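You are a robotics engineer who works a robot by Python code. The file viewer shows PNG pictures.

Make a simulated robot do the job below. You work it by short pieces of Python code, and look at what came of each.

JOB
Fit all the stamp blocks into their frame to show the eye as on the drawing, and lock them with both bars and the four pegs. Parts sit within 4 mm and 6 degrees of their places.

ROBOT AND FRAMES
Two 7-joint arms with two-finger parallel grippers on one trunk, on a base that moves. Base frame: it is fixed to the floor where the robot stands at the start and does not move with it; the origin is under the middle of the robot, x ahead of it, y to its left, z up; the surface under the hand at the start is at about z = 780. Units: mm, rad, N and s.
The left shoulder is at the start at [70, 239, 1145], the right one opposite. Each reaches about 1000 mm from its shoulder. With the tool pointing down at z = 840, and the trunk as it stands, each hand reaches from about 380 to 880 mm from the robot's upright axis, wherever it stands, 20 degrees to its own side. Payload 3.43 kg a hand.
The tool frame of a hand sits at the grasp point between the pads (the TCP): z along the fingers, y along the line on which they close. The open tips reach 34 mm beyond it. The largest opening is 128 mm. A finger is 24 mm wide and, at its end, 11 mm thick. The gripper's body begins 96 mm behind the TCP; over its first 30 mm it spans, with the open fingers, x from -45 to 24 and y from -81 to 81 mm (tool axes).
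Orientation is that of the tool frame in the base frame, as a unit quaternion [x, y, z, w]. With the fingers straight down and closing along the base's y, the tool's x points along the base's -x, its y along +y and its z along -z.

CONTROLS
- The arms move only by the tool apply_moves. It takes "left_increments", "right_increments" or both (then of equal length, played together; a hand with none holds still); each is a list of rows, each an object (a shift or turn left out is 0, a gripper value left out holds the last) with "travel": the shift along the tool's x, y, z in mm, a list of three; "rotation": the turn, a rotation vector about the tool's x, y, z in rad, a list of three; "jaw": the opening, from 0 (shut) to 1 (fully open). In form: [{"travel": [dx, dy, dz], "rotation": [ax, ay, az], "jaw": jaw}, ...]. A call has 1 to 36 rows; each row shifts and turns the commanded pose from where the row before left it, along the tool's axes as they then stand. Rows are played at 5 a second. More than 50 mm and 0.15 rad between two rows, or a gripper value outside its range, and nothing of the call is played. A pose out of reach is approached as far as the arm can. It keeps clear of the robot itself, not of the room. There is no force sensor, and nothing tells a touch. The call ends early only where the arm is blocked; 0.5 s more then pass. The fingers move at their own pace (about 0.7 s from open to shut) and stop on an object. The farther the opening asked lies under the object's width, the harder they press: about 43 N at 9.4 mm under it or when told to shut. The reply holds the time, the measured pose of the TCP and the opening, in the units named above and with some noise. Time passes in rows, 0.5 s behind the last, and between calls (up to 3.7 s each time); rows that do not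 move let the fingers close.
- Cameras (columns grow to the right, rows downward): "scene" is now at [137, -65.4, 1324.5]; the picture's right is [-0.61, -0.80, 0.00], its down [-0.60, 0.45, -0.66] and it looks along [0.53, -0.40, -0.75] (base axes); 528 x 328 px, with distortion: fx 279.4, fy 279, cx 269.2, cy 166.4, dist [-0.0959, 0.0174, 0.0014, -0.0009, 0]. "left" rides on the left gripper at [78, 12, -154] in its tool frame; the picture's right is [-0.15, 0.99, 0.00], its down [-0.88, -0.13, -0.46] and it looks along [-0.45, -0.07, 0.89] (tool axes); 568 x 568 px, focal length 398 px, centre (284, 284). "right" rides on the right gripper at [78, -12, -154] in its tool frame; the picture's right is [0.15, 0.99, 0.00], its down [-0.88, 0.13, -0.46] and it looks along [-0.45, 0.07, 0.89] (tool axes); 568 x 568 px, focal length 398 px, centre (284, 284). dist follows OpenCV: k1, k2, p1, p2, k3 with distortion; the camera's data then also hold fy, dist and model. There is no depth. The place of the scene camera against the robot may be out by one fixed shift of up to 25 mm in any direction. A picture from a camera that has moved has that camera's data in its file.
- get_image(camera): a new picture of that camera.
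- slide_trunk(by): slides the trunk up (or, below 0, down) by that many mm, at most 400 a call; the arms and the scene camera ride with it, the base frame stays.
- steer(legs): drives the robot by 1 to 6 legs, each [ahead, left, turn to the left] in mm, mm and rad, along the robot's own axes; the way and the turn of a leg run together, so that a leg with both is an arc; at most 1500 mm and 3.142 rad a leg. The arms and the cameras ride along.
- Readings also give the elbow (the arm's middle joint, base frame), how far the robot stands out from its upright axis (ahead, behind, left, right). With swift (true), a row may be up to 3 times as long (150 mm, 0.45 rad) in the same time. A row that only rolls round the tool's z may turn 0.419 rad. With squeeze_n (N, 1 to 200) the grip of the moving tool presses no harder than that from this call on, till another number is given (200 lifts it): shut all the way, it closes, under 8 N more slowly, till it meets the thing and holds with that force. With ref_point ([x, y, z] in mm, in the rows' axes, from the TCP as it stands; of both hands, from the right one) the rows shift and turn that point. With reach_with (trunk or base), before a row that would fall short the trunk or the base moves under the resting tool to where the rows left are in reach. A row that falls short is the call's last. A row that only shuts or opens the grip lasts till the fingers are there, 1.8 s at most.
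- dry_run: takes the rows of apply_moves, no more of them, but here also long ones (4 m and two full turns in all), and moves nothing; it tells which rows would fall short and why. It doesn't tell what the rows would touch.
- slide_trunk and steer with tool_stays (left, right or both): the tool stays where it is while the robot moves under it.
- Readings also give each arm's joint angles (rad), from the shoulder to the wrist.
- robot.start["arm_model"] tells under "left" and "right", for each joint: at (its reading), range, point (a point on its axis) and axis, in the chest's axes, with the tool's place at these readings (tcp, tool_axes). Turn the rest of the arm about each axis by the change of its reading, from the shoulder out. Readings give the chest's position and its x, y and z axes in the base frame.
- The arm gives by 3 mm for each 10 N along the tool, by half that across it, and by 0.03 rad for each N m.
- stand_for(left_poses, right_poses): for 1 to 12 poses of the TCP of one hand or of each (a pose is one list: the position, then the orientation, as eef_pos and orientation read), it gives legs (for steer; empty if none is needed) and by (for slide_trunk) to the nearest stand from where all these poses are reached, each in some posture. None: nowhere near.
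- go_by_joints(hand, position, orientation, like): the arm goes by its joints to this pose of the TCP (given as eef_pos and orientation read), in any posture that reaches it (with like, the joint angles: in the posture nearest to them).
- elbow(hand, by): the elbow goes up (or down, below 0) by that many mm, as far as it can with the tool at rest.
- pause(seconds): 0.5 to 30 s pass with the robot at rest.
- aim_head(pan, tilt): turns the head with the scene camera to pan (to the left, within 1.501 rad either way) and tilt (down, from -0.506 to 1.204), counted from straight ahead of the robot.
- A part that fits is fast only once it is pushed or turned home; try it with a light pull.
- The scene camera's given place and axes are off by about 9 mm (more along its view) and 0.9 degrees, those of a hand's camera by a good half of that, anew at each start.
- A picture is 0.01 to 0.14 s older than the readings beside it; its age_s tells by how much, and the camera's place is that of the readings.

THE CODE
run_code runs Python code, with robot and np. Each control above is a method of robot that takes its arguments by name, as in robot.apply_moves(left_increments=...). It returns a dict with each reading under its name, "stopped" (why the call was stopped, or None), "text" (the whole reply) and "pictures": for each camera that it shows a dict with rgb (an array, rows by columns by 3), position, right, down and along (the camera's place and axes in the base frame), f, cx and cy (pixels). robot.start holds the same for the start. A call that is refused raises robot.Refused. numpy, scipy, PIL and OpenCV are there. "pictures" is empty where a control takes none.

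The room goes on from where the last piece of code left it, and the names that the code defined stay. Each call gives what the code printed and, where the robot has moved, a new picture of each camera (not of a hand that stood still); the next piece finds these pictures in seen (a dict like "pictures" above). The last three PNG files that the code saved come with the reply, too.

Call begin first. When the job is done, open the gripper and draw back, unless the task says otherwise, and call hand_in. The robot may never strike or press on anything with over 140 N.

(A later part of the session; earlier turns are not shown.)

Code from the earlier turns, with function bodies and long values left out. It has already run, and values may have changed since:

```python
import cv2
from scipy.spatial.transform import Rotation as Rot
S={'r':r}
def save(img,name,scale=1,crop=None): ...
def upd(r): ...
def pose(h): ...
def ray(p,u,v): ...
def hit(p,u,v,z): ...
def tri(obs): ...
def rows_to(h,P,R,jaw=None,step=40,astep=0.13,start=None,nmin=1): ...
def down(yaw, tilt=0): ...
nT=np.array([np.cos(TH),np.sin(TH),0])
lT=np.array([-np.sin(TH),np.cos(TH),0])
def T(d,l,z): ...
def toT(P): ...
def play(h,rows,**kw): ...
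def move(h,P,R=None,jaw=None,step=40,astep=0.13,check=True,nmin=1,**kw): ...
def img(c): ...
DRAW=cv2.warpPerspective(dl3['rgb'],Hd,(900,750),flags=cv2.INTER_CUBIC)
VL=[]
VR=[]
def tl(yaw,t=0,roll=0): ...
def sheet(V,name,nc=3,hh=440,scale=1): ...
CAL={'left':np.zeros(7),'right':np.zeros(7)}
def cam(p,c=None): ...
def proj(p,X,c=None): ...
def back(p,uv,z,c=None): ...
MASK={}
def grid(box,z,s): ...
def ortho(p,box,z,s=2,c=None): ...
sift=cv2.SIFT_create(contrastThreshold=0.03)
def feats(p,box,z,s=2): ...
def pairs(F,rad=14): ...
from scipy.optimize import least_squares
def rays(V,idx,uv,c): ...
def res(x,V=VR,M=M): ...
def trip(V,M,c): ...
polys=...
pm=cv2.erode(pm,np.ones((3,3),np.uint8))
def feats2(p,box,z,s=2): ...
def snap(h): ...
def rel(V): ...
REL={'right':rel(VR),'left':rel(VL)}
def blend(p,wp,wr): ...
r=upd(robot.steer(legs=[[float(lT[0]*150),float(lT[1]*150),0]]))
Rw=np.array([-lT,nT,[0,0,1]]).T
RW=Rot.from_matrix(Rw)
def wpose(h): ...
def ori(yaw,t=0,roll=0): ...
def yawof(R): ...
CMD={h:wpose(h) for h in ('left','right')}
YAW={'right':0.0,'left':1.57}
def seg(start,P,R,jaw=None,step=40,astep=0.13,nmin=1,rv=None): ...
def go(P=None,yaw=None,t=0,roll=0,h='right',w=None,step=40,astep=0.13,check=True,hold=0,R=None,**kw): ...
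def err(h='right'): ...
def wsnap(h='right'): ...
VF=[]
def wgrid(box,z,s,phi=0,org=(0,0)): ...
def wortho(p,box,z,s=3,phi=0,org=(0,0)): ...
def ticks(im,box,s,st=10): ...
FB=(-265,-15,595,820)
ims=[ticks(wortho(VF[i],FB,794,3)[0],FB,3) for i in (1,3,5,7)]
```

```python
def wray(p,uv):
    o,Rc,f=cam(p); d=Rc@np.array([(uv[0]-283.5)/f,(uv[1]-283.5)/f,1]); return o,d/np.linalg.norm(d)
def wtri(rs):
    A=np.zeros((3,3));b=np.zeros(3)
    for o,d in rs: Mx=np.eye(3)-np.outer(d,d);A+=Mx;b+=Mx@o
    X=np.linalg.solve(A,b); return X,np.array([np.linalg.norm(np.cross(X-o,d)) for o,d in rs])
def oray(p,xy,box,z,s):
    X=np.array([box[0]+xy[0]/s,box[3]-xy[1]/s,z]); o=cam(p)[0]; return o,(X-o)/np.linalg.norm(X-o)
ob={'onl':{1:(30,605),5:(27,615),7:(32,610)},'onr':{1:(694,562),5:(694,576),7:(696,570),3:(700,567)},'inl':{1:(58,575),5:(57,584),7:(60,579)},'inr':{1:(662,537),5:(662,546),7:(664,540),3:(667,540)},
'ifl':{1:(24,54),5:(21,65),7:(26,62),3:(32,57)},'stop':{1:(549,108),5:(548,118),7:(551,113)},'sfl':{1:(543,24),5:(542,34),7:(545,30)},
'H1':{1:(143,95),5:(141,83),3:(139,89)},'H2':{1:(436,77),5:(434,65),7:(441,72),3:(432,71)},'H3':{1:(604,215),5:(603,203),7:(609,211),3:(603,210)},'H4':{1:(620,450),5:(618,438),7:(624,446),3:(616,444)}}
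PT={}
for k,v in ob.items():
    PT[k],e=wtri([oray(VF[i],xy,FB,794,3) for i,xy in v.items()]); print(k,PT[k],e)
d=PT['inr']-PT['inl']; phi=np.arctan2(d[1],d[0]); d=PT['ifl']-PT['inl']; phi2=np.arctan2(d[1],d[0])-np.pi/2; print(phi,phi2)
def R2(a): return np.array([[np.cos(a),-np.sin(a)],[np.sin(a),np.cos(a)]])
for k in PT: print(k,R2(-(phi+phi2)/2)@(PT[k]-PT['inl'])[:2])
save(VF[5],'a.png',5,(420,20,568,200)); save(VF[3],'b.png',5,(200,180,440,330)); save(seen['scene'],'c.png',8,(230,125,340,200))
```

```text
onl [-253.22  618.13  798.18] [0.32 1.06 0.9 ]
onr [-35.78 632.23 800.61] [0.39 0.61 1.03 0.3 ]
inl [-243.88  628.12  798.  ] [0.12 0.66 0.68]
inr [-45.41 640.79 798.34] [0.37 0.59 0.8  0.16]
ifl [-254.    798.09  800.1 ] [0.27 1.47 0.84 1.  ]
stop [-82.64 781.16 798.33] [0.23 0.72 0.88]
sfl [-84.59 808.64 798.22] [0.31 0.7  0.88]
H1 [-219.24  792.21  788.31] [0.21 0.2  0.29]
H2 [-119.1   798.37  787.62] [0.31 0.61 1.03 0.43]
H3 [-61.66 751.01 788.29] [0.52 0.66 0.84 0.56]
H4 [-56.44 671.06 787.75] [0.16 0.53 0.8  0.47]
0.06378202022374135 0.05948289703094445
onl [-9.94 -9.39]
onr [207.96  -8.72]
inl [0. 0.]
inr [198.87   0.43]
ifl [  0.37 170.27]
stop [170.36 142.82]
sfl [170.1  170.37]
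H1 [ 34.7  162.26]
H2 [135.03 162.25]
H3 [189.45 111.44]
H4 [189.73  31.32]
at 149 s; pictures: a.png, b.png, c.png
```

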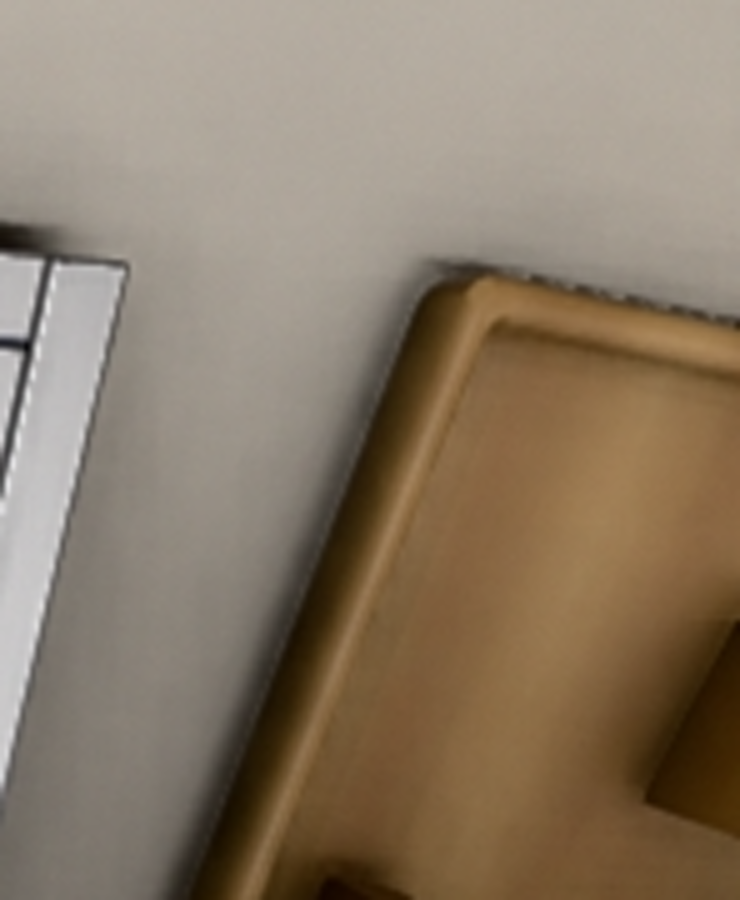

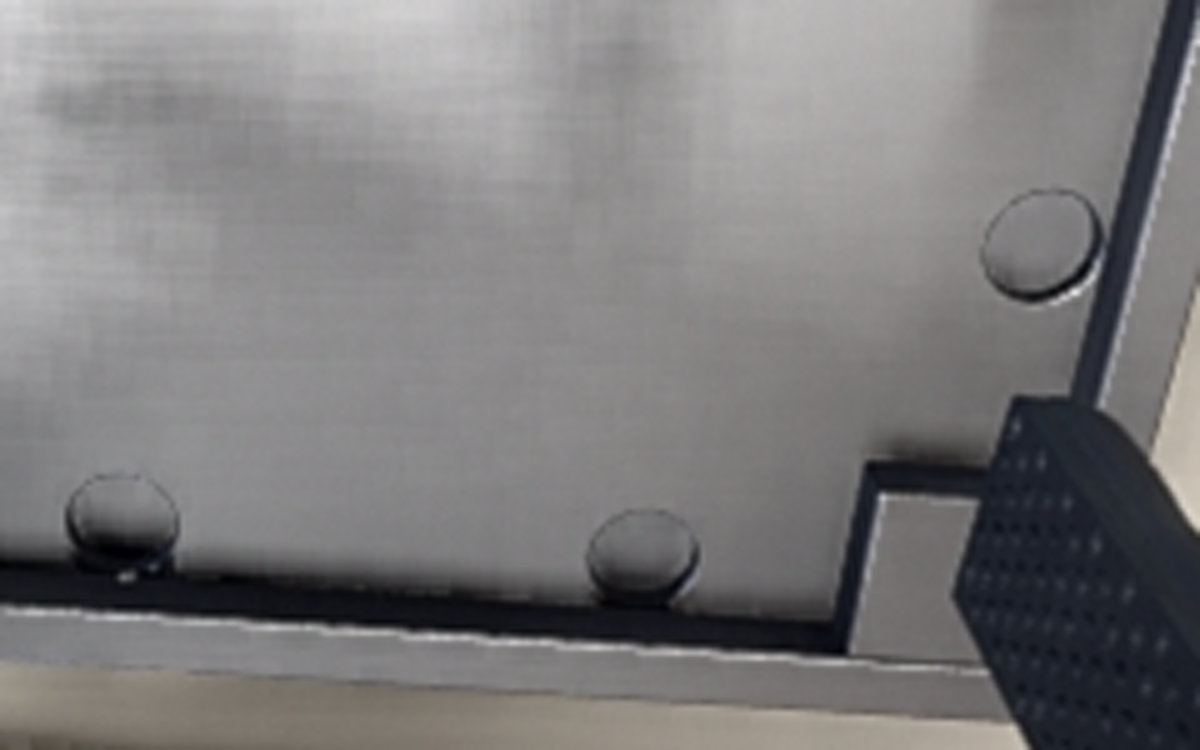

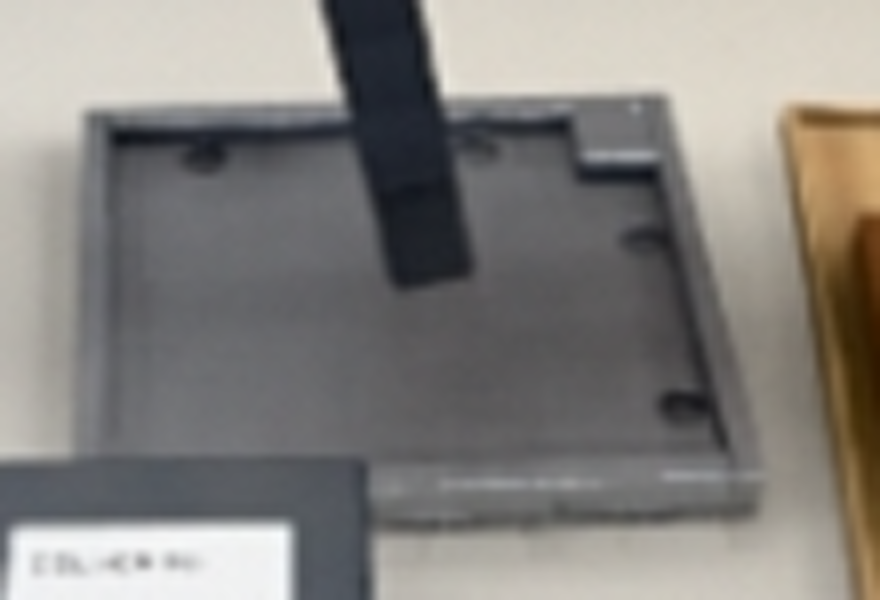

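```python
VT=[]
for (a,b,z,yaw,t) in [(60,660,930,-4.6,-0.2),(220,690,910,-4.6,0.1),(230,720,900,-3.14,-0.2),(230,710,890,-1.57,0.2),(90,720,910,-1.57,-0.2),(120,740,900,-0.3,-0.1),(260,700,900,0,0.1),(250,520,900,0,0),(90,520,900,0,0),(60,600,900,0,0)]:
    try: go([a,b,z],yaw,t,hold=2)
    except RuntimeError: continue
    VT.append(wsnap()); print(err(),S['r']['right_joint angles'])
sheet(VT,'a.png',4,scale=0.75)
```

```text
(array([ 1.17, -1.03,  1.4 ]), array([ 0.02, -1.22, -6.88])) [-0.775, 2.112, 0.539, 1.974, -1.431, 1.321, 2.63]
(array([-1.64, -0.66,  0.6 ]), array([ 1.96, -0.48, -2.74])) [-0.532, 1.627, 0.489, 1.695, -1.443, 1.47, 2.046]
(array([ 1.  , -0.18,  0.5 ]), array([ 5.21,  1.12, -1.58])) [-0.468, 1.578, 0.436, 1.777, -1.698, 1.372, 0.667]
(array([ 1.03, -0.02, -0.5 ]), array([ 6.77,  3.92, -3.32])) [-0.682, 1.836, 0.408, 1.7, -1.557, 1.379, -0.846]
(array([ 0.65, -1.49,  1.3 ]), array([ 2.53, -0.38, -4.26])) [-0.813, 1.904, 0.588, 1.709, -1.222, 1.154, -0.853]
(array([ 0.46,  0.11, -0.3 ]), array([-1.04,  1.6 , -0.33])) [-0.916, 2.025, 0.579, 1.536, -1.178, 1.26, -2.206]
(array([ 0.94,  0.4 , -0.8 ]), array([ 5.94,  3.72, -6.41])) [-0.496, 1.524, 0.515, 1.721, -1.665, 1.501, -2.567]
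(array([ 0.94, -0.65,  0.7 ]), array([ 2.39, -1.51, -5.7 ])) [-0.756, 1.152, 1.018, 2.215, -1.696, 1.916, -2.403]
(array([2.4 , 0.68, 0.5 ]), array([ 0.44, -1.95, -5.7 ])) [-0.728, 1.609, 0.675, 2.381, -1.592, 1.511, -1.859]
(array([ 2.16,  0.08, -0.  ]), array([-4.34,  1.07, -5.7 ])) [-0.881, 1.829, 0.738, 2.145, -1.52, 1.347, -1.937]
at 168 s; pictures: scene, right, a.png
```

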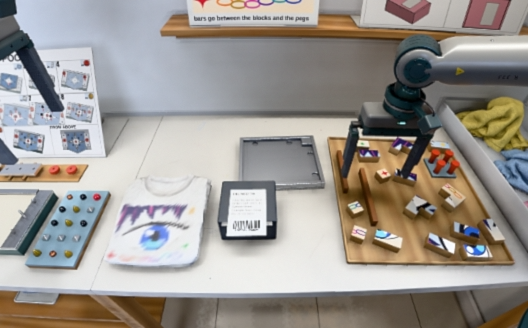

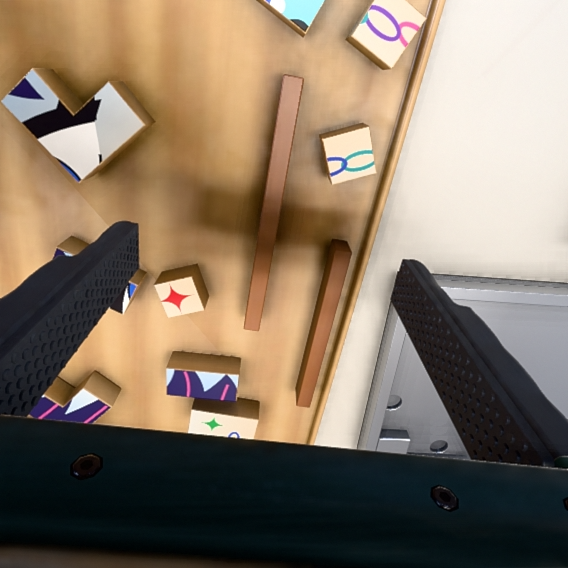

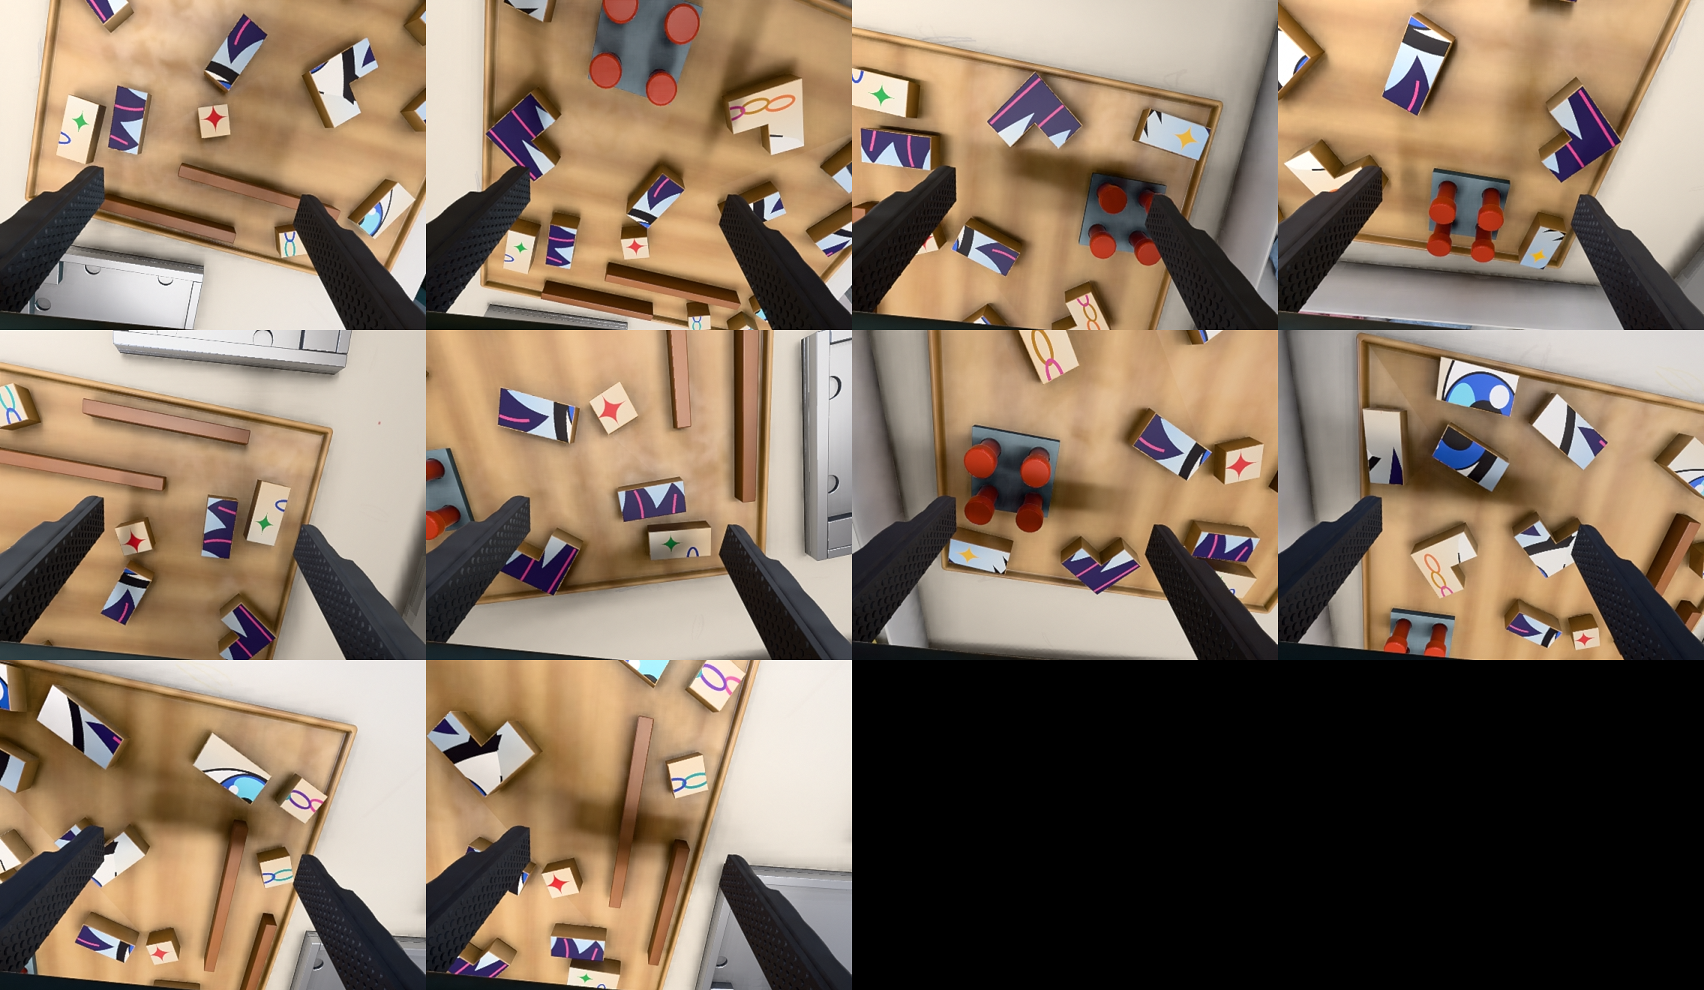

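```python
def toWp(p):
    q=blend(p,.5,.5)
    for k in ('position','right','down','along','tcp'): q[k]=Rw.T@q[k]
    q['Rt']=RW.inv()*p['Rt']; return q
VRw=[toWp(p) for p in VR]; VLw=[toWp(p) for p in VL]
VA=VRw+VT
TB=(-30,360,420,860)
def feats3(p,z=808.3,s=2):
    im,m=wortho(p,TB,z,s); m=cv2.erode(m,np.ones((13,13),np.uint8))&pm
    k,d=sift.detectAndCompute(cv2.cvtColor(im,cv2.COLOR_RGB2GRAY),m)
    kk=[i for i,q in enumerate(k) if q.size<14]; k=[k[i] for i in kk]; d=d[kk]
    xy=np.array([q.pt for q in k])-0.25
    X=np.c_[TB[0]+xy[:,0]/s,TB[3]-xy[:,1]/s,np.full(len(xy),z)]
    return X,proj(p,X),d,np.array([q.angle for q in k])
F=[feats3(p) for p in VA]; M=pairs(F,5); print(M.shape)
nV=len(VA)
O0=np.array([p['position'] for p in VA]); R0=np.array([cam(p,np.zeros(7))[1] for p in VA])
I1=M[:,0].astype(int);I2=M[:,1].astype(int)
def camsx(x):
    c=x[:6];v=x[11:].reshape(-1,6)
    o=O0+R0@c[:3]+v[:,:3]; R=Rot.from_rotvec(v[:,3:]/1000).as_matrix()@R0@Rot.from_rotvec(c[3:6]/1000).as_matrix()
    G=Rot.from_euler('z',x[9]/1000).as_matrix(); n=len(VRw)
    o[:n]=(o[:n]-[150,640,0])@G.T+[150+x[7],640+x[8],0]; R[:n]=G@R[:n]
    return o,R
def res3(x):
    o,R=camsx(x); z=x[6]; f=397.8*(1+x[10]/1000)
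    def bk(I,uv):
        d=np.einsum('nij,nj->ni',R[I],np.c_[(uv-283.5)/f,np.ones(len(uv))]); return (o[I]+d*((z-o[I,2])/d[:,2])[:,None])[:,:2]
    e=(bk(I1,M[:,2:4])-bk(I2,M[:,4:6]))
    v=x[11:].reshape(-1,6)
    return e,np.r_[(v/np.array([.4,.4,.4,1.2,1.2,1.2])).ravel(),x[10]/0.1]
x=np.r_[CAL['right'][:3],CAL['right'][3:6]*1000,808.3,0,0,0,0,np.zeros(6*nV)]
for it in range(8):
    e,pr=res3(x); wgt=1/np.sqrt(1+((e**2).sum(1))/(max(0.3,1.5-0.3*it))**2)/0.3/3
    f=lambda x:(lambda e,pr:np.r_[(e*wgt[:,None]).ravel(),pr])(*res3(x))
    f0=f(x); J=np.array([(f(x+1e-3*np.eye(len(x))[i])-f0)/1e-3 for i in range(len(x))]).T
    x=x-np.linalg.solve(J.T@J,J.T@f0)
print(x[:11],np.median(np.abs(res3(x)[0])),x[11:].reshape(-1,6).std(0)); print(np.sqrt(np.diag(np.linalg.inv(J.T@J)))[:11])
xBA=x
```

```text
(13091, 6)
[  5.07  -4.97   4.39   2.3    7.85   5.55 808.62   0.07   0.4   -0.39   0.  ] 0.1896126346784115 [0.31 0.32 0.39 0.47 0.62 0.61]
[0.14 0.22 0.49 0.35 0.49 0.9  0.48 0.2  0.21 0.51 0.1 ]
at 168 s; pictures: none, as the robot has not moved
```

```python
CAL['right']=np.r_[x[:3],x[3:6]/1000,0]; ZT=808.6
o_,R_=camsx(x)
def fixed(p,o,R):
    q=dict(p); q['camfix']=(o.copy(),R.copy()); return q
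def cam(p,c=None):
    if 'camfix' in p and c is None: return p['camfix'][0],p['camfix'][1],p['f']
    if c is None: c=CAL.get(p.get('hand'),np.zeros(7))
    Rc=np.array([p['right'],p['down'],p['along']]).T
    U,_,Vt=np.linalg.svd(Rc); Rc=U@Vt
    o=np.array(p['position'])+Rc@c[:3]
    return o,Rc@Rot.from_rotvec(c[3:6]).as_matrix(),p['f']*(1+c[6])
VB=[fixed(p,o_[i],R_[i]) for i,p in enumerate(VA)]
# hand-eye
t_,Rr=REL['right']; HE_R=Rr.as_matrix()@Rot.from_rotvec(CAL['right'][3:6]).as_matrix(); HE_t=t_+Rr.apply(CAL['right'][:3])
print(HE_t,HE_R)
def tcp_of(p):
    o,Rc,f=cam(p); Rt=Rc@HE_R.T; return o-Rt@HE_t,Rot.from_matrix(Rt)
for p in VB[len(VRw):]:
    P,R=tcp_of(p); print('cmd',P-p['cmd'][0],(R*p['cmd'][1].inv()).as_rotvec()*1000,' meas',P-p['tcp'],(R*p['Rt'].inv()).as_rotvec()*1000)
def mosaic(V,box,z,s,phi=0,org=(0,0),med=True):
    ims=[wortho(p,box,z,s,phi,org) for p in V]
    st=np.array([np.where(m[...,None]>0,i.astype(np.float32),np.nan) for i,m in ims])
    import warnings
    with warnings.catch_warnings():
        warnings.simplefilter('ignore'); return np.nan_to_num(np.nanmedian(st,0)).astype(np.uint8)
MOS=mosaic(VB,TB,ZT,3)
save(ticks(MOS,TB,3),'a.png')
save(VT[3],'b.png',7,(170,200,390,370))
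```

```text
[  80.8    -6.8  -147.81] [[ 0.14 -0.88 -0.45]
 [ 0.99  0.12  0.07]
 [-0.01 -0.45  0.89]]
cmd [ 0.18 -1.74  0.16] [ 0.4   0.62 -5.95]  meas [-0.99 -0.71 -1.24] [0.38 1.83 0.92]
cmd [-1.11 -1.38  1.34] [ 1.17 -0.14 -2.18]  meas [ 0.52 -0.72  0.74] [-0.79  0.34  0.56]
cmd [ 1.13 -0.52  0.03] [ 5.77  0.95 -2.13]  meas [ 0.14 -0.34 -0.47] [ 0.56 -0.17 -0.55]
cmd [ 1.17 -0.47  0.37] [ 5.64  5.4  -2.73]  meas [ 0.14 -0.45  0.87] [-1.13  1.48  0.6 ]
cmd [ 1.03 -1.49  1.76] [ 2.58 -2.04 -2.89]  meas [0.38 0.01 0.46] [ 0.04 -1.66  1.36]
cmd [ 1.06 -0.27  0.01] [-1.58  3.34  0.12]  meas [ 0.59 -0.38  0.31] [-0.54  1.74  0.45]
cmd [ 0.08  0.63 -1.04] [ 5.39  3.55 -5.7 ]  meas [-0.86  0.23 -0.24] [-0.55 -0.16  0.71]
cmd [ 0.16 -0.88 -0.07] [ 1.52 -1.3  -5.72]  meas [-0.78 -0.23 -0.77] [-0.87  0.21 -0.01]
cmd [ 2.39  1.   -0.12] [-0.28 -0.68 -6.1 ]  meas [-0.01  0.33 -0.62] [-0.72  1.28 -0.4 ]
cmd [1.94 0.4  1.02] [-2.6   0.74 -5.74]  meas [-0.22  0.32  1.02] [ 1.74 -0.34 -0.04]
at 168 s; pictures: a.png, b.png
```

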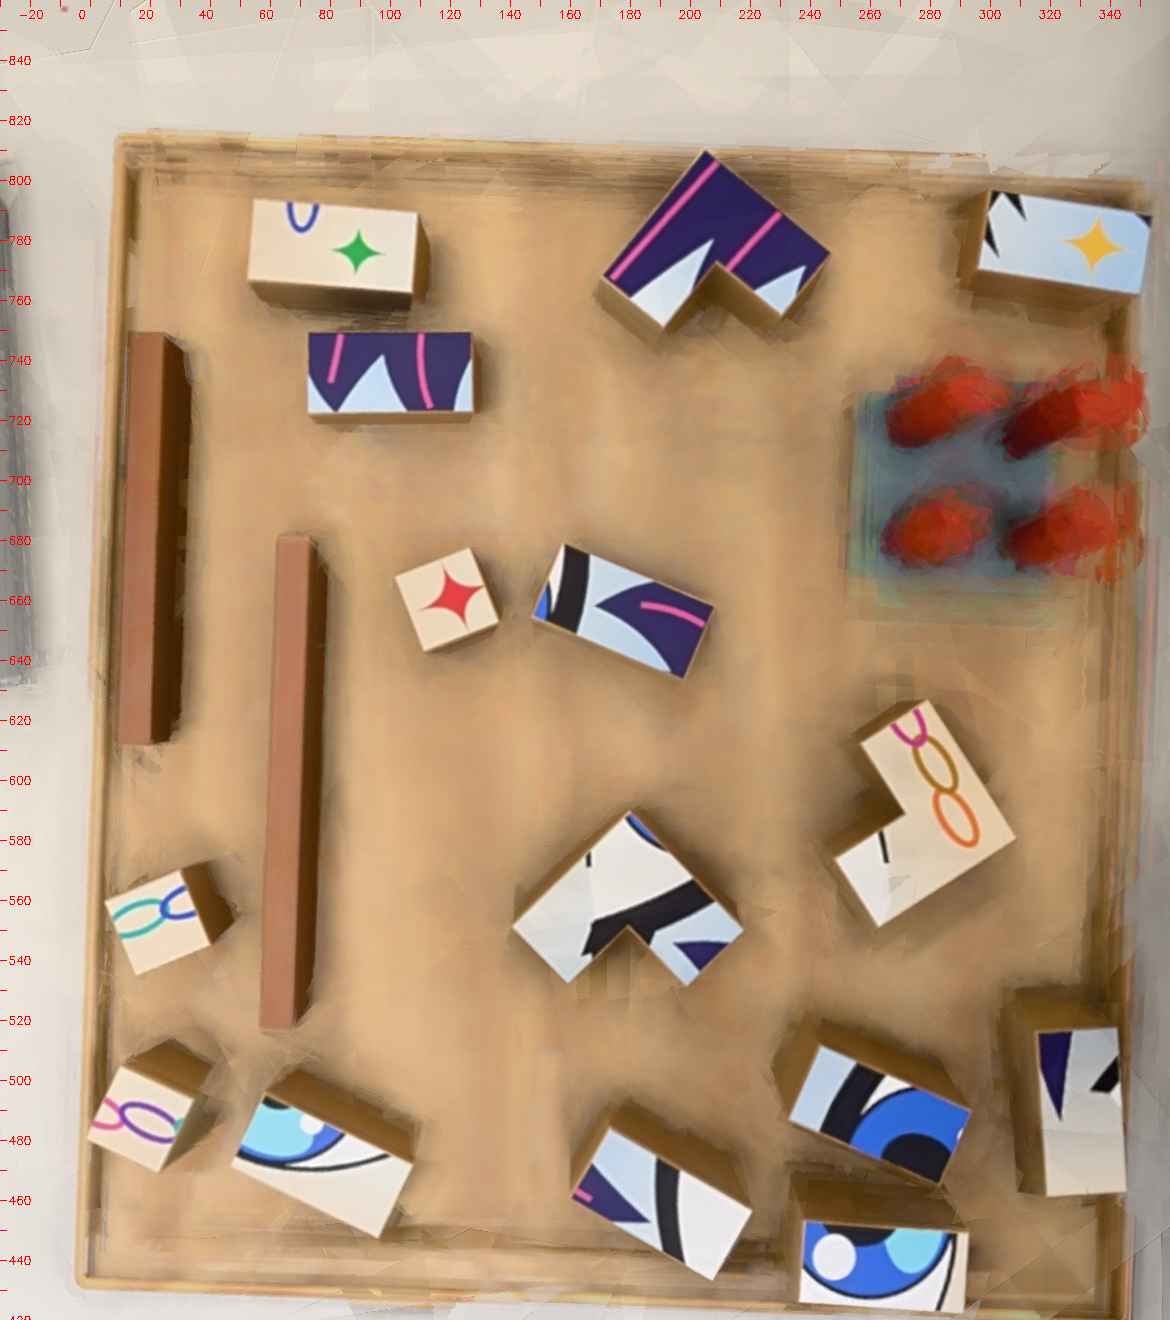

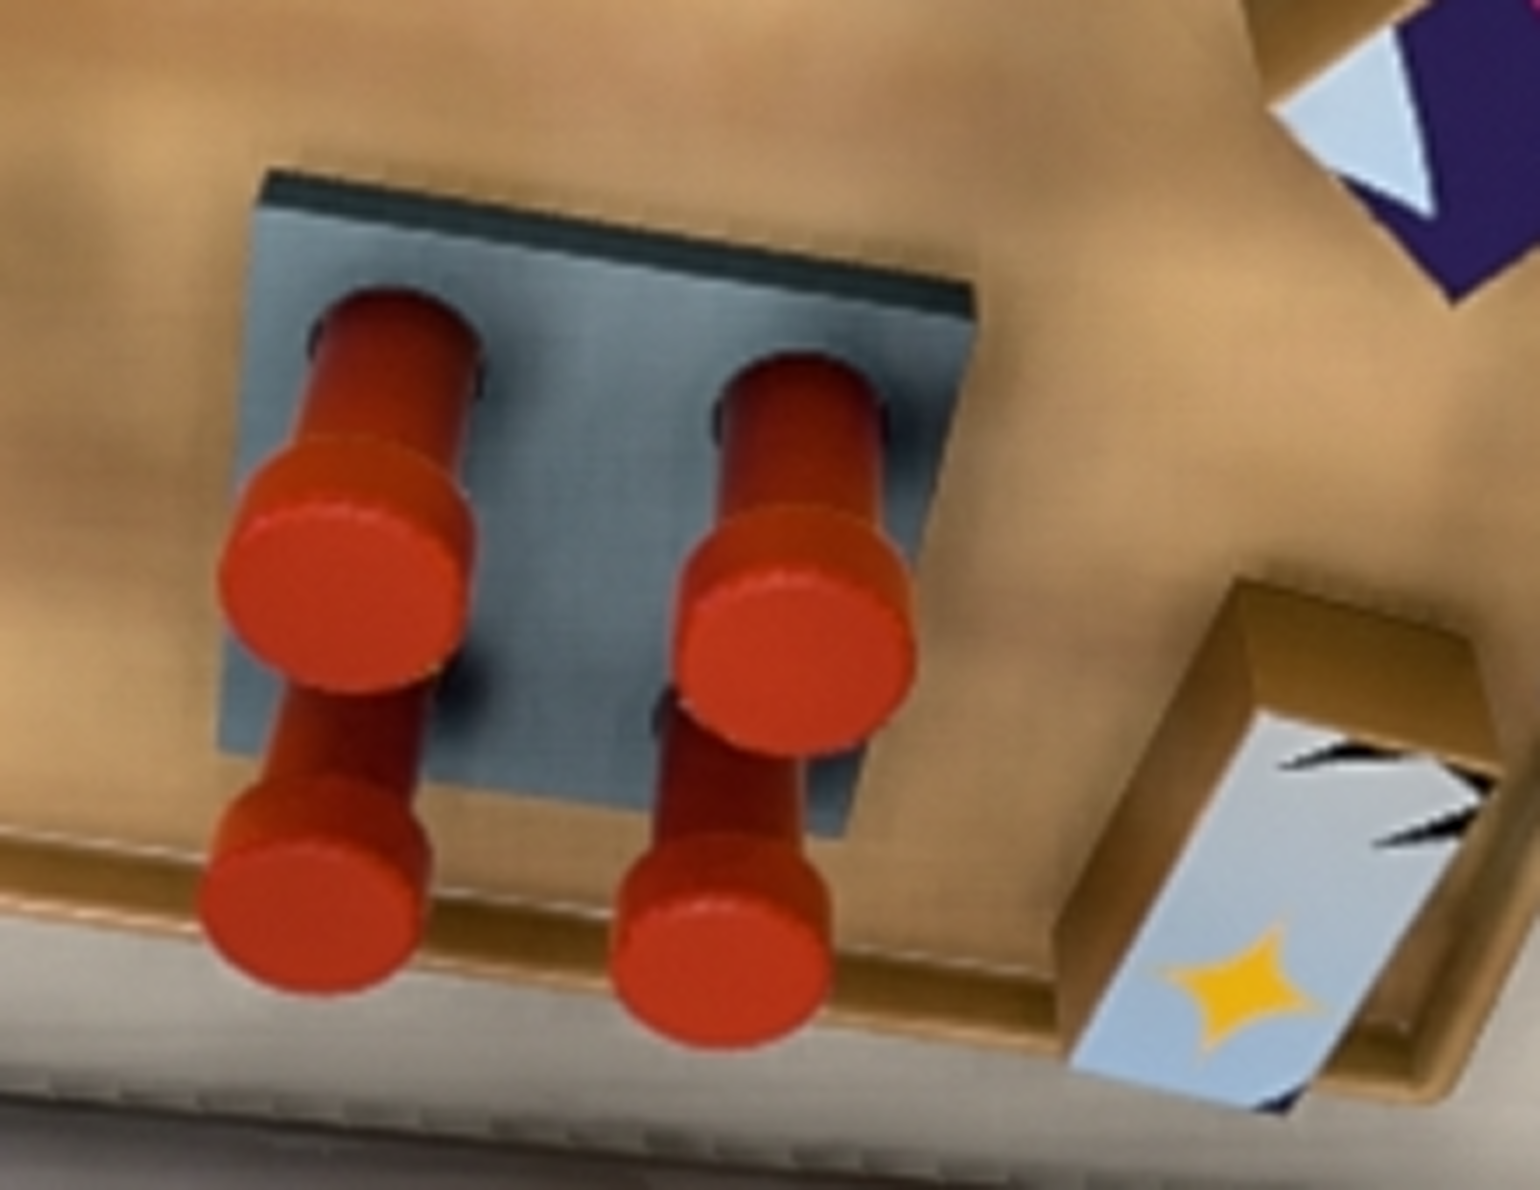

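```python
CELLS={'L1':[(0,4),(1,4),(0,3)],'D1':[(2,4),(2,3)],'D2':[(3,4),(4,4)],'D3':[(5,4),(5,3)],'D4':[(1,3),(1,2)],'D5':[(3,3),(3,2)],'L2':[(4,3),(4,2),(5,2)],'D6':[(0,2),(0,1)],'D7':[(2,2),(2,1)],'D8':[(3,1),(4,1)],'D9':[(5,1),(5,0)],'L3':[(1,1),(1,0),(2,0)],'S1':[(0,0)],'S2':[(3,0)],'S3':[(4,0)]}
C=28.0
CEN={k:(np.mean(v,0)+0.5)*C for k,v in CELLS.items()}
def outline(k,g=0.6):
    cs=CELLS[k]; m=np.zeros((5*2+2,6*2+2),np.uint8)
    # corners CCW in local coords (about centroid), shrunk by g
    E={}
    for (i,j) in cs:
        for a,b in [((i,j),(i+1,j)),((i+1,j),(i+1,j+1)),((i+1,j+1),(i,j+1)),((i,j+1),(i,j))]:
            if (b,a) in E: del E[(b,a)]
            else: E[(a,b)]=1
    nx={a:b for a,b in E}; p=min(nx); L=[p]
    while nx[L[-1]]!=p: L.append(nx[L[-1]])
    L=np.array(L,float); out=[]
    for i in range(len(L)):
        d0=L[i]-L[i-1]; d1=L[(i+1)%len(L)]-L[i]
        if abs(d0[0]*d1[1]-d0[1]*d1[0])>0.5: out.append(L[i]*C+g*(np.array([-d0[1],d0[0]])+np.array([-d1[1],d1[0]]))-CEN[k])
    return np.array(out)
def inside_pts(k,g,st=0.5):
    o=outline(k,g); lo=o.min(0);hi=o.max(0)
    U,V=np.meshgrid(np.arange(lo[0],hi[0],st),np.arange(lo[1],hi[1],st)); P=np.c_[U.ravel(),V.ravel()]
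    oo=o.astype(np.float32); keep=np.array([cv2.pointPolygonTest(oo,(float(a),float(b)),False)>=0 for a,b in P]); return P[keep]
from scipy.ndimage import map_coordinates
def samp(im,x,y): return np.stack([map_coordinates(im[...,c],[y,x],order=1,mode='nearest') for c in range(im.shape[2])],-1)
DRf=cv2.GaussianBlur(DRAW.astype(np.float32),(0,0),1.5); MOSf=cv2.GaussianBlur(MOS.astype(np.float32),(0,0),0.8)
def ncc(a,b):
    a=a-a.mean(0);b=b-b.mean(0); return (a*b).sum()/np.sqrt((a*a).sum()*(b*b).sum()+1e-9)
from scipy.optimize import minimize
POSE={}
for k in CELLS:
    pp=np.array(polys[k])/2.6; pp=np.c_[-30+pp[:,0],860-pp[:,1]]; mm=cv2.moments(pp.astype(np.float32)); c0=np.array([mm['m10'],mm['m01']])/mm['m00']
    L=inside_pts(k,1.8,0.8); uv=(L+CEN[k])*150/28; Td=samp(DRf,uv[:,0],750-uv[:,1])
    def sc(q):
        W_=L@R2(q[2]/30).T+q[:2]; return -ncc(Td,samp(MOSf,(W_[:,0]-TB[0])*3,(TB[3]-W_[:,1])*3))
    angs=np.arange(-np.pi,np.pi,0.04); ss=[sc(np.r_[c0,a*30]) for a in angs]; q=np.r_[c0,angs[np.argmin(ss)]*30]
    r_=minimize(sc,q,method='Nelder-Mead',options={'initial_simplex':q+np.vstack([np.zeros(3),np.eye(3)])}); POSE[k]=np.r_[r_.x[:2],r_.x[2]/30]; print(k,POSE[k],round(-r_.fun,3),r_.x[:2]-c0)
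def assemble(POSE,V,s=6):
    out=np.zeros((int(140*s),int(168*s),3),np.uint8)
    for k in CELLS:
        box=(-CEN[k][0],168-CEN[k][0],-CEN[k][1],140-CEN[k][1]); o=outline(k,0); 
        m=np.zeros(out.shape[:2],np.uint8); cv2.fillPoly(m,[np.round(np.c_[(o[:,0]+CEN[k][0])*s,(140-o[:,1]-CEN[k][1])*s]).astype(np.int32)],1)
        Wg=wgrid(box,0,s,POSE[k][2],POSE[k][:2]); im=cv2.remap(MOS,((Wg[...,0]-TB[0])*3).astype(np.float32),((TB[3]-Wg[...,1])*3).astype(np.float32),cv2.INTER_CUBIC)
        out[m>0]=im[m>0]
    return out
save(assemble(POSE,VB),'a.png')
```

```text
L1 [207.74 778.43  -0.69] 0.992 [-0.32  0.11]
D1 [177.46 656.75  -1.97] 0.991 [-0.5   0.86]
D2 [ 99.63 735.61   0.01] 0.993 [-0.3   0.16]
D3 [324.89 779.59  -1.73] 0.973 [-1.58  0.7 ]
D4 [190.43 458.16   1.05] 0.991 [-0.65  0.08]
D5 [263.65 488.39   1.14] 0.994 [-0.44  0.24]
L2 [179.22 557.78  -2.37] 0.905 [-0.18  1.12]
D6 [330.49 489.82   0.04] 0.894 [-0.86  1.36]
D7 [264.46 437.18   1.49] 0.984 [-0.58  0.14]
D8 [ 76.85 471.7   -0.45] 0.978 [-1.    1.13]
D9 [ 80.86 778.71  -1.66] 0.891 [0.26 0.49]
L3 [277.65 587.12   2.14] 0.975 [-0.32  0.48]
S1 [118.79 660.77  -1.2 ] 0.993 [-0.49  1.06]
S2 [ 15.88 487.33  -0.45] 0.984 [-1.49  0.96]
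S3 [ 21.88 552.22   0.39] 0.977 [-0.75  0.45]
at 168 s; pictures: a.png
```

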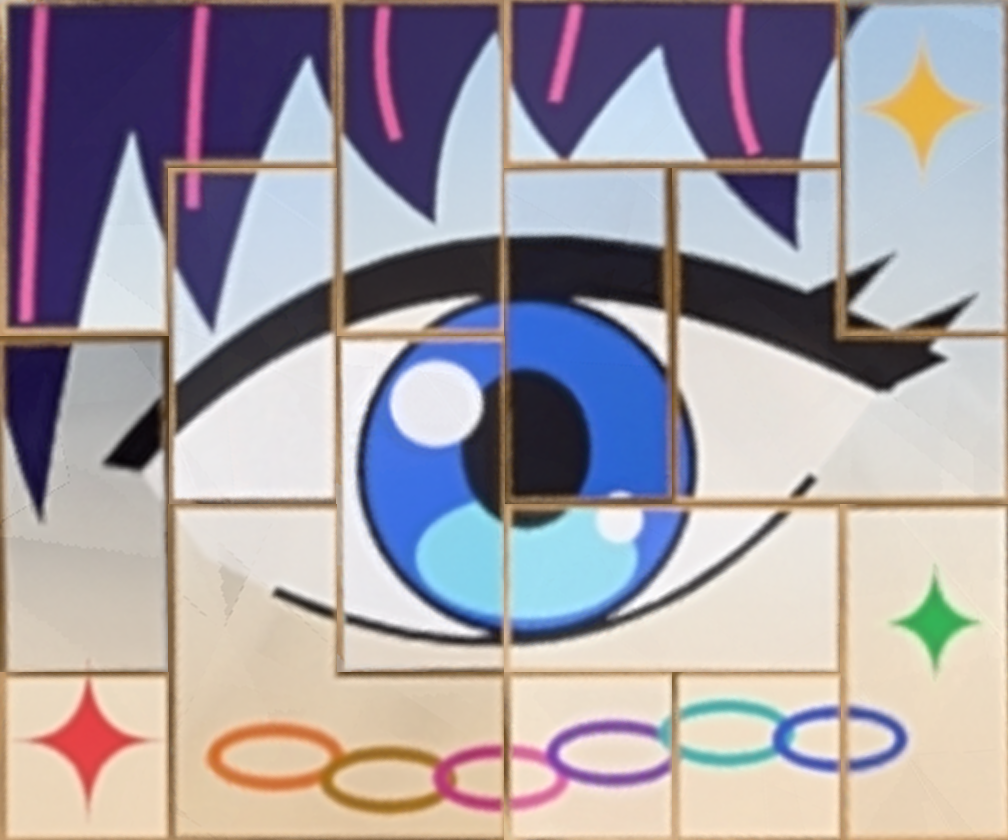

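```python
def edgefit(k,pose_,im,tow,g0=0.6):
    # finds print border by strongest fall of the blue channel ratio (wood is low in blue) / any colour step
    o=outline(k,g0); A=[];b=[]
    ts=np.arange(-2.5,2.51,0.1)
    for i in range(len(o)):
        p_,q_=o[i],o[(i+1)%len(o)]; Ln=np.linalg.norm(q_-p_); d=(q_-p_)/Ln; n=np.array([d[1],-d[0]])
        for s_ in np.arange(2.5,Ln-2.5,1.5):
            P=p_+d*s_; Q=(P+ts[:,None]*n)@R2(pose_[2]).T+pose_[:2]; v=tow(Q)
            f=(v[:,2]-v[:,0])/(v.sum(1)+60); gr=-np.gradient(f); j=gr.argmax()
            if gr[j]>0.004: A.append([n[0],n[1],n@np.array([-P[1],P[0]]),1]); b.append(ts[j])
    A=np.array(A);b=np.array(b); r_=least_squares(lambda z:A@z-b,np.zeros(4),loss='cauchy',f_scale=0.15); z=r_.x
    return np.r_[pose_[:2]+R2(pose_[2])@z[:2],pose_[2]+z[2]],z,np.median(np.abs(r_.fun))
tow=lambda Q:samp(MOSf,(Q[:,0]-TB[0])*3,(TB[3]-Q[:,1])*3)
np.set_printoptions(precision=3)
for k in CELLS:
    POSE[k],z,e=edgefit(k,POSE[k],MOS,tow); print(k,POSE[k],z,round(e,2))
np.set_printoptions(precision=2)
def wire(p,segs,im=None,s=1,off=(0,0),col=(0,255,0)):
    for A,B in segs:
        u=(proj(p,np.array([A,B],float))-off+0.5)*s-0.5
        cv2.line(im,tuple(np.round(u[0]*16).astype(int)),tuple(np.round(u[1]*16).astype(int)),col,1,cv2.LINE_AA,4)
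def zoom(p,X,rad=60,s=5,segs=(),col=(0,255,0)):
    u=np.round(proj(p,np.array(X,float))).astype(int); off=u-rad
    pad=cv2.copyMakeBorder(p['rgb'],300,300,300,300,cv2.BORDER_CONSTANT)
    im=cv2.resize(pad[off[1]+300:off[1]+300+2*rad,off[0]+300:off[0]+300+2*rad],None,fx=s,fy=s,interpolation=cv2.INTER_CUBIC)
    wire(p,segs,im,s,off,col); return im
def loop(P,z): return [(np.r_[P[i],z],np.r_[P[(i+1)%len(P)],z]) for i in range(len(P))]
def wout(k,q,g=0.3): return outline(k,g)@R2(q[2]).T+q[:2]
sg=loop(wout('S1',POSE['S1']),ZT)+loop(wout('S1',POSE['S1']),786)
sheet([zoom(VB[i],[119,661,797],45,6,sg) for i in (8,9,23,26,18,6)],'a.png',3,hh=2000)
```

```text
L1 [208.304 777.605  -0.685] [ 0.963 -0.279  0.001 -0.203] 0.13
D1 [177.013 656.517  -2.   ] [ 0.389 -0.323 -0.026 -0.102] 0.3
D2 [100.577 735.614   0.005] [ 0.945 -0.002 -0.003 -0.139] 0.11
D3 [324.899 779.349  -1.726] [0.239 0.047 0.008 0.51 ] 0.16
D4 [190.236 458.634   1.052] [0.311 0.405 0.006 0.518] 0.2
D5 [262.663 489.076   1.131] [ 0.212  1.186 -0.008 -0.359] 0.45
L2 [179.334 557.535  -2.373] [0.088 0.251 0.002 0.473] 0.13
D6 [330.427 489.651   0.05 ] [-0.066 -0.17   0.007  0.401] 0.14
D7 [265.053 437.249   1.502] [ 0.117 -0.591  0.01  -0.106] 0.21
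D8 [ 77.048 471.737  -0.457] [ 0.168  0.116 -0.011  0.399] 0.07
D9 [ 80.956 778.123  -1.651] [0.579 0.153 0.007 0.338] 0.13
L3 [277.281 587.725   2.144] [ 0.706 -0.019  0.001  0.446] 0.07
S1 [119.072 660.236  -1.194] [0.602 0.071 0.008 0.333] 0.1
S2 [ 16.411 487.387  -0.431] [0.459 0.281 0.017 0.544] 0.18
S3 [ 22.696 552.524   0.388] [ 0.873 -0.027 -0.005  0.336] 0.12
at 168 s; pictures: a.png
```

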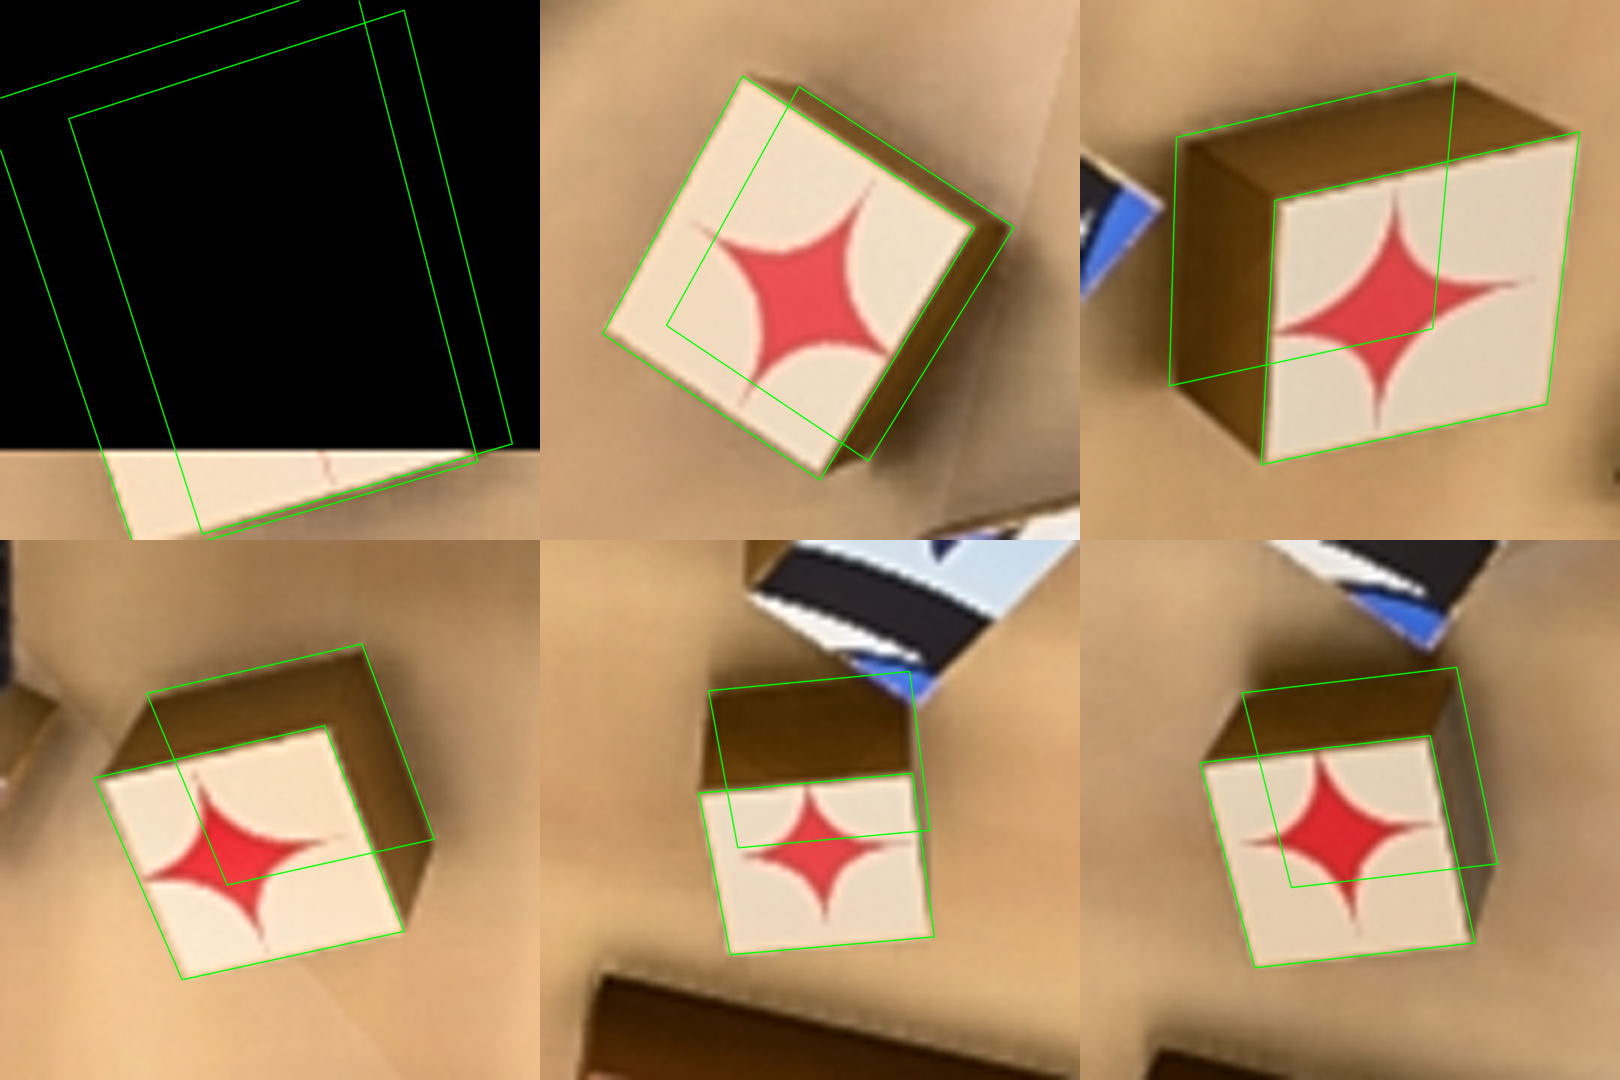

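```python
def edgefit(k,pose_,tow,g0=0.6):
    o=outline(k,g0); A=[];b=[]
    ts=np.arange(-2.0,2.01,0.1)
    for i in range(len(o)):
        p_,q_=o[i],o[(i+1)%len(o)]; Ln=np.linalg.norm(q_-p_); d=(q_-p_)/Ln; n=np.array([d[1],-d[0]])
        for s_ in np.arange(2.5,Ln-2.5,1.0):
            P=p_+d*s_; Q=(P+ts[:,None]*n)@R2(pose_[2]).T+pose_[:2]; v=tow(Q)
            ci=v[2]; 
            if np.abs(v[:6]-ci).max()>25: continue
            if ci[2]>150: f=v[:,2]; gr=-np.gradient(f)
            else: f=v[:,0]; gr=np.gradient(f)
            j=gr.argmax()
            if gr[j]>2: A.append([n[0],n[1],n@np.array([-P[1],P[0]]),(ci[2]>150)*1.,(ci[2]<=150)*1.]); b.append(ts[j])
    A=np.array(A);b=np.array(b); r_=least_squares(lambda z:np.r_[A@z-b,3*(z[3]-0.1),3*(z[4]+0.1)],np.zeros(5),loss='cauchy',f_scale=0.2); z=r_.x
    return np.r_[pose_[:2]+R2(pose_[2])@z[:2],pose_[2]+z[2]],z,np.median(np.abs(r_.fun))
np.set_printoptions(precision=3)
for k in CELLS:
    POSE[k],z,e=edgefit(k,POSE[k],tow); print(k,POSE[k],z,round(e,2))
np.set_printoptions(precision=2)
TEX=assemble(POSE,VB); save(TEX,'a.png')
PB=(250,350,655,755)
sheet([ticks(wortho(VB[i],PB,835,4)[0],PB,4) for i in (4,5,18,19,20,23)],'b.png',3,hh=2000)
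```

```text
L1 [208.109 778.686  -0.684] [-0.835  0.714  0.001  0.103 -0.481] 0.05
D1 [177.661 656.391  -1.97 ] [-0.155  0.642  0.03   0.02  -0.4  ] 0.05
D2 [ 99.906 736.228   0.01 ] [-0.668  0.617  0.005  0.091 -0.359] 0.08
D3 [324.772 779.506  -1.728] [-0.135 -0.15  -0.002  0.009 -0.807] 0.08
D4 [190.194 458.588   1.052] [-0.061  0.014  0.     0.09  -0.485] 0.05
D5 [263.222 488.339   1.161] [-0.429 -0.819  0.03   0.125 -0.503] 0.08
L2 [179.239 557.395  -2.372] [ 0.165  0.035  0.001  0.039 -0.48 ] 0.06
D6 [330.481 489.466   0.058] [ 0.045 -0.187  0.007  0.029 -0.53 ] 0.1
D7 [264.401 437.784   1.501] [ 0.489  0.687 -0.001  0.176 -0.588] 0.1
D8 [ 76.935 471.689  -0.452] [-0.08  -0.093  0.005  0.13  -0.571] 0.05
D9 [ 80.822 778.192  -1.651] [-0.058 -0.139  0.     0.033 -0.111] 0.09
L3 [277.413 587.649   2.141] [-0.136 -0.07  -0.003  0.061 -0.116] 0.05
S1 [118.854 660.372  -1.196] [-0.207 -0.152 -0.002  0.007 -0.1  ] 0.05
S2 [ 16.355 487.13   -0.437] [ 0.056 -0.257 -0.006  0.11  -0.1  ] 0.1
S3 [ 22.434 552.475   0.396] [-0.261  0.054  0.008  0.077 -0.1  ] 0.05
at 168 s; pictures: a.png, b.png
```

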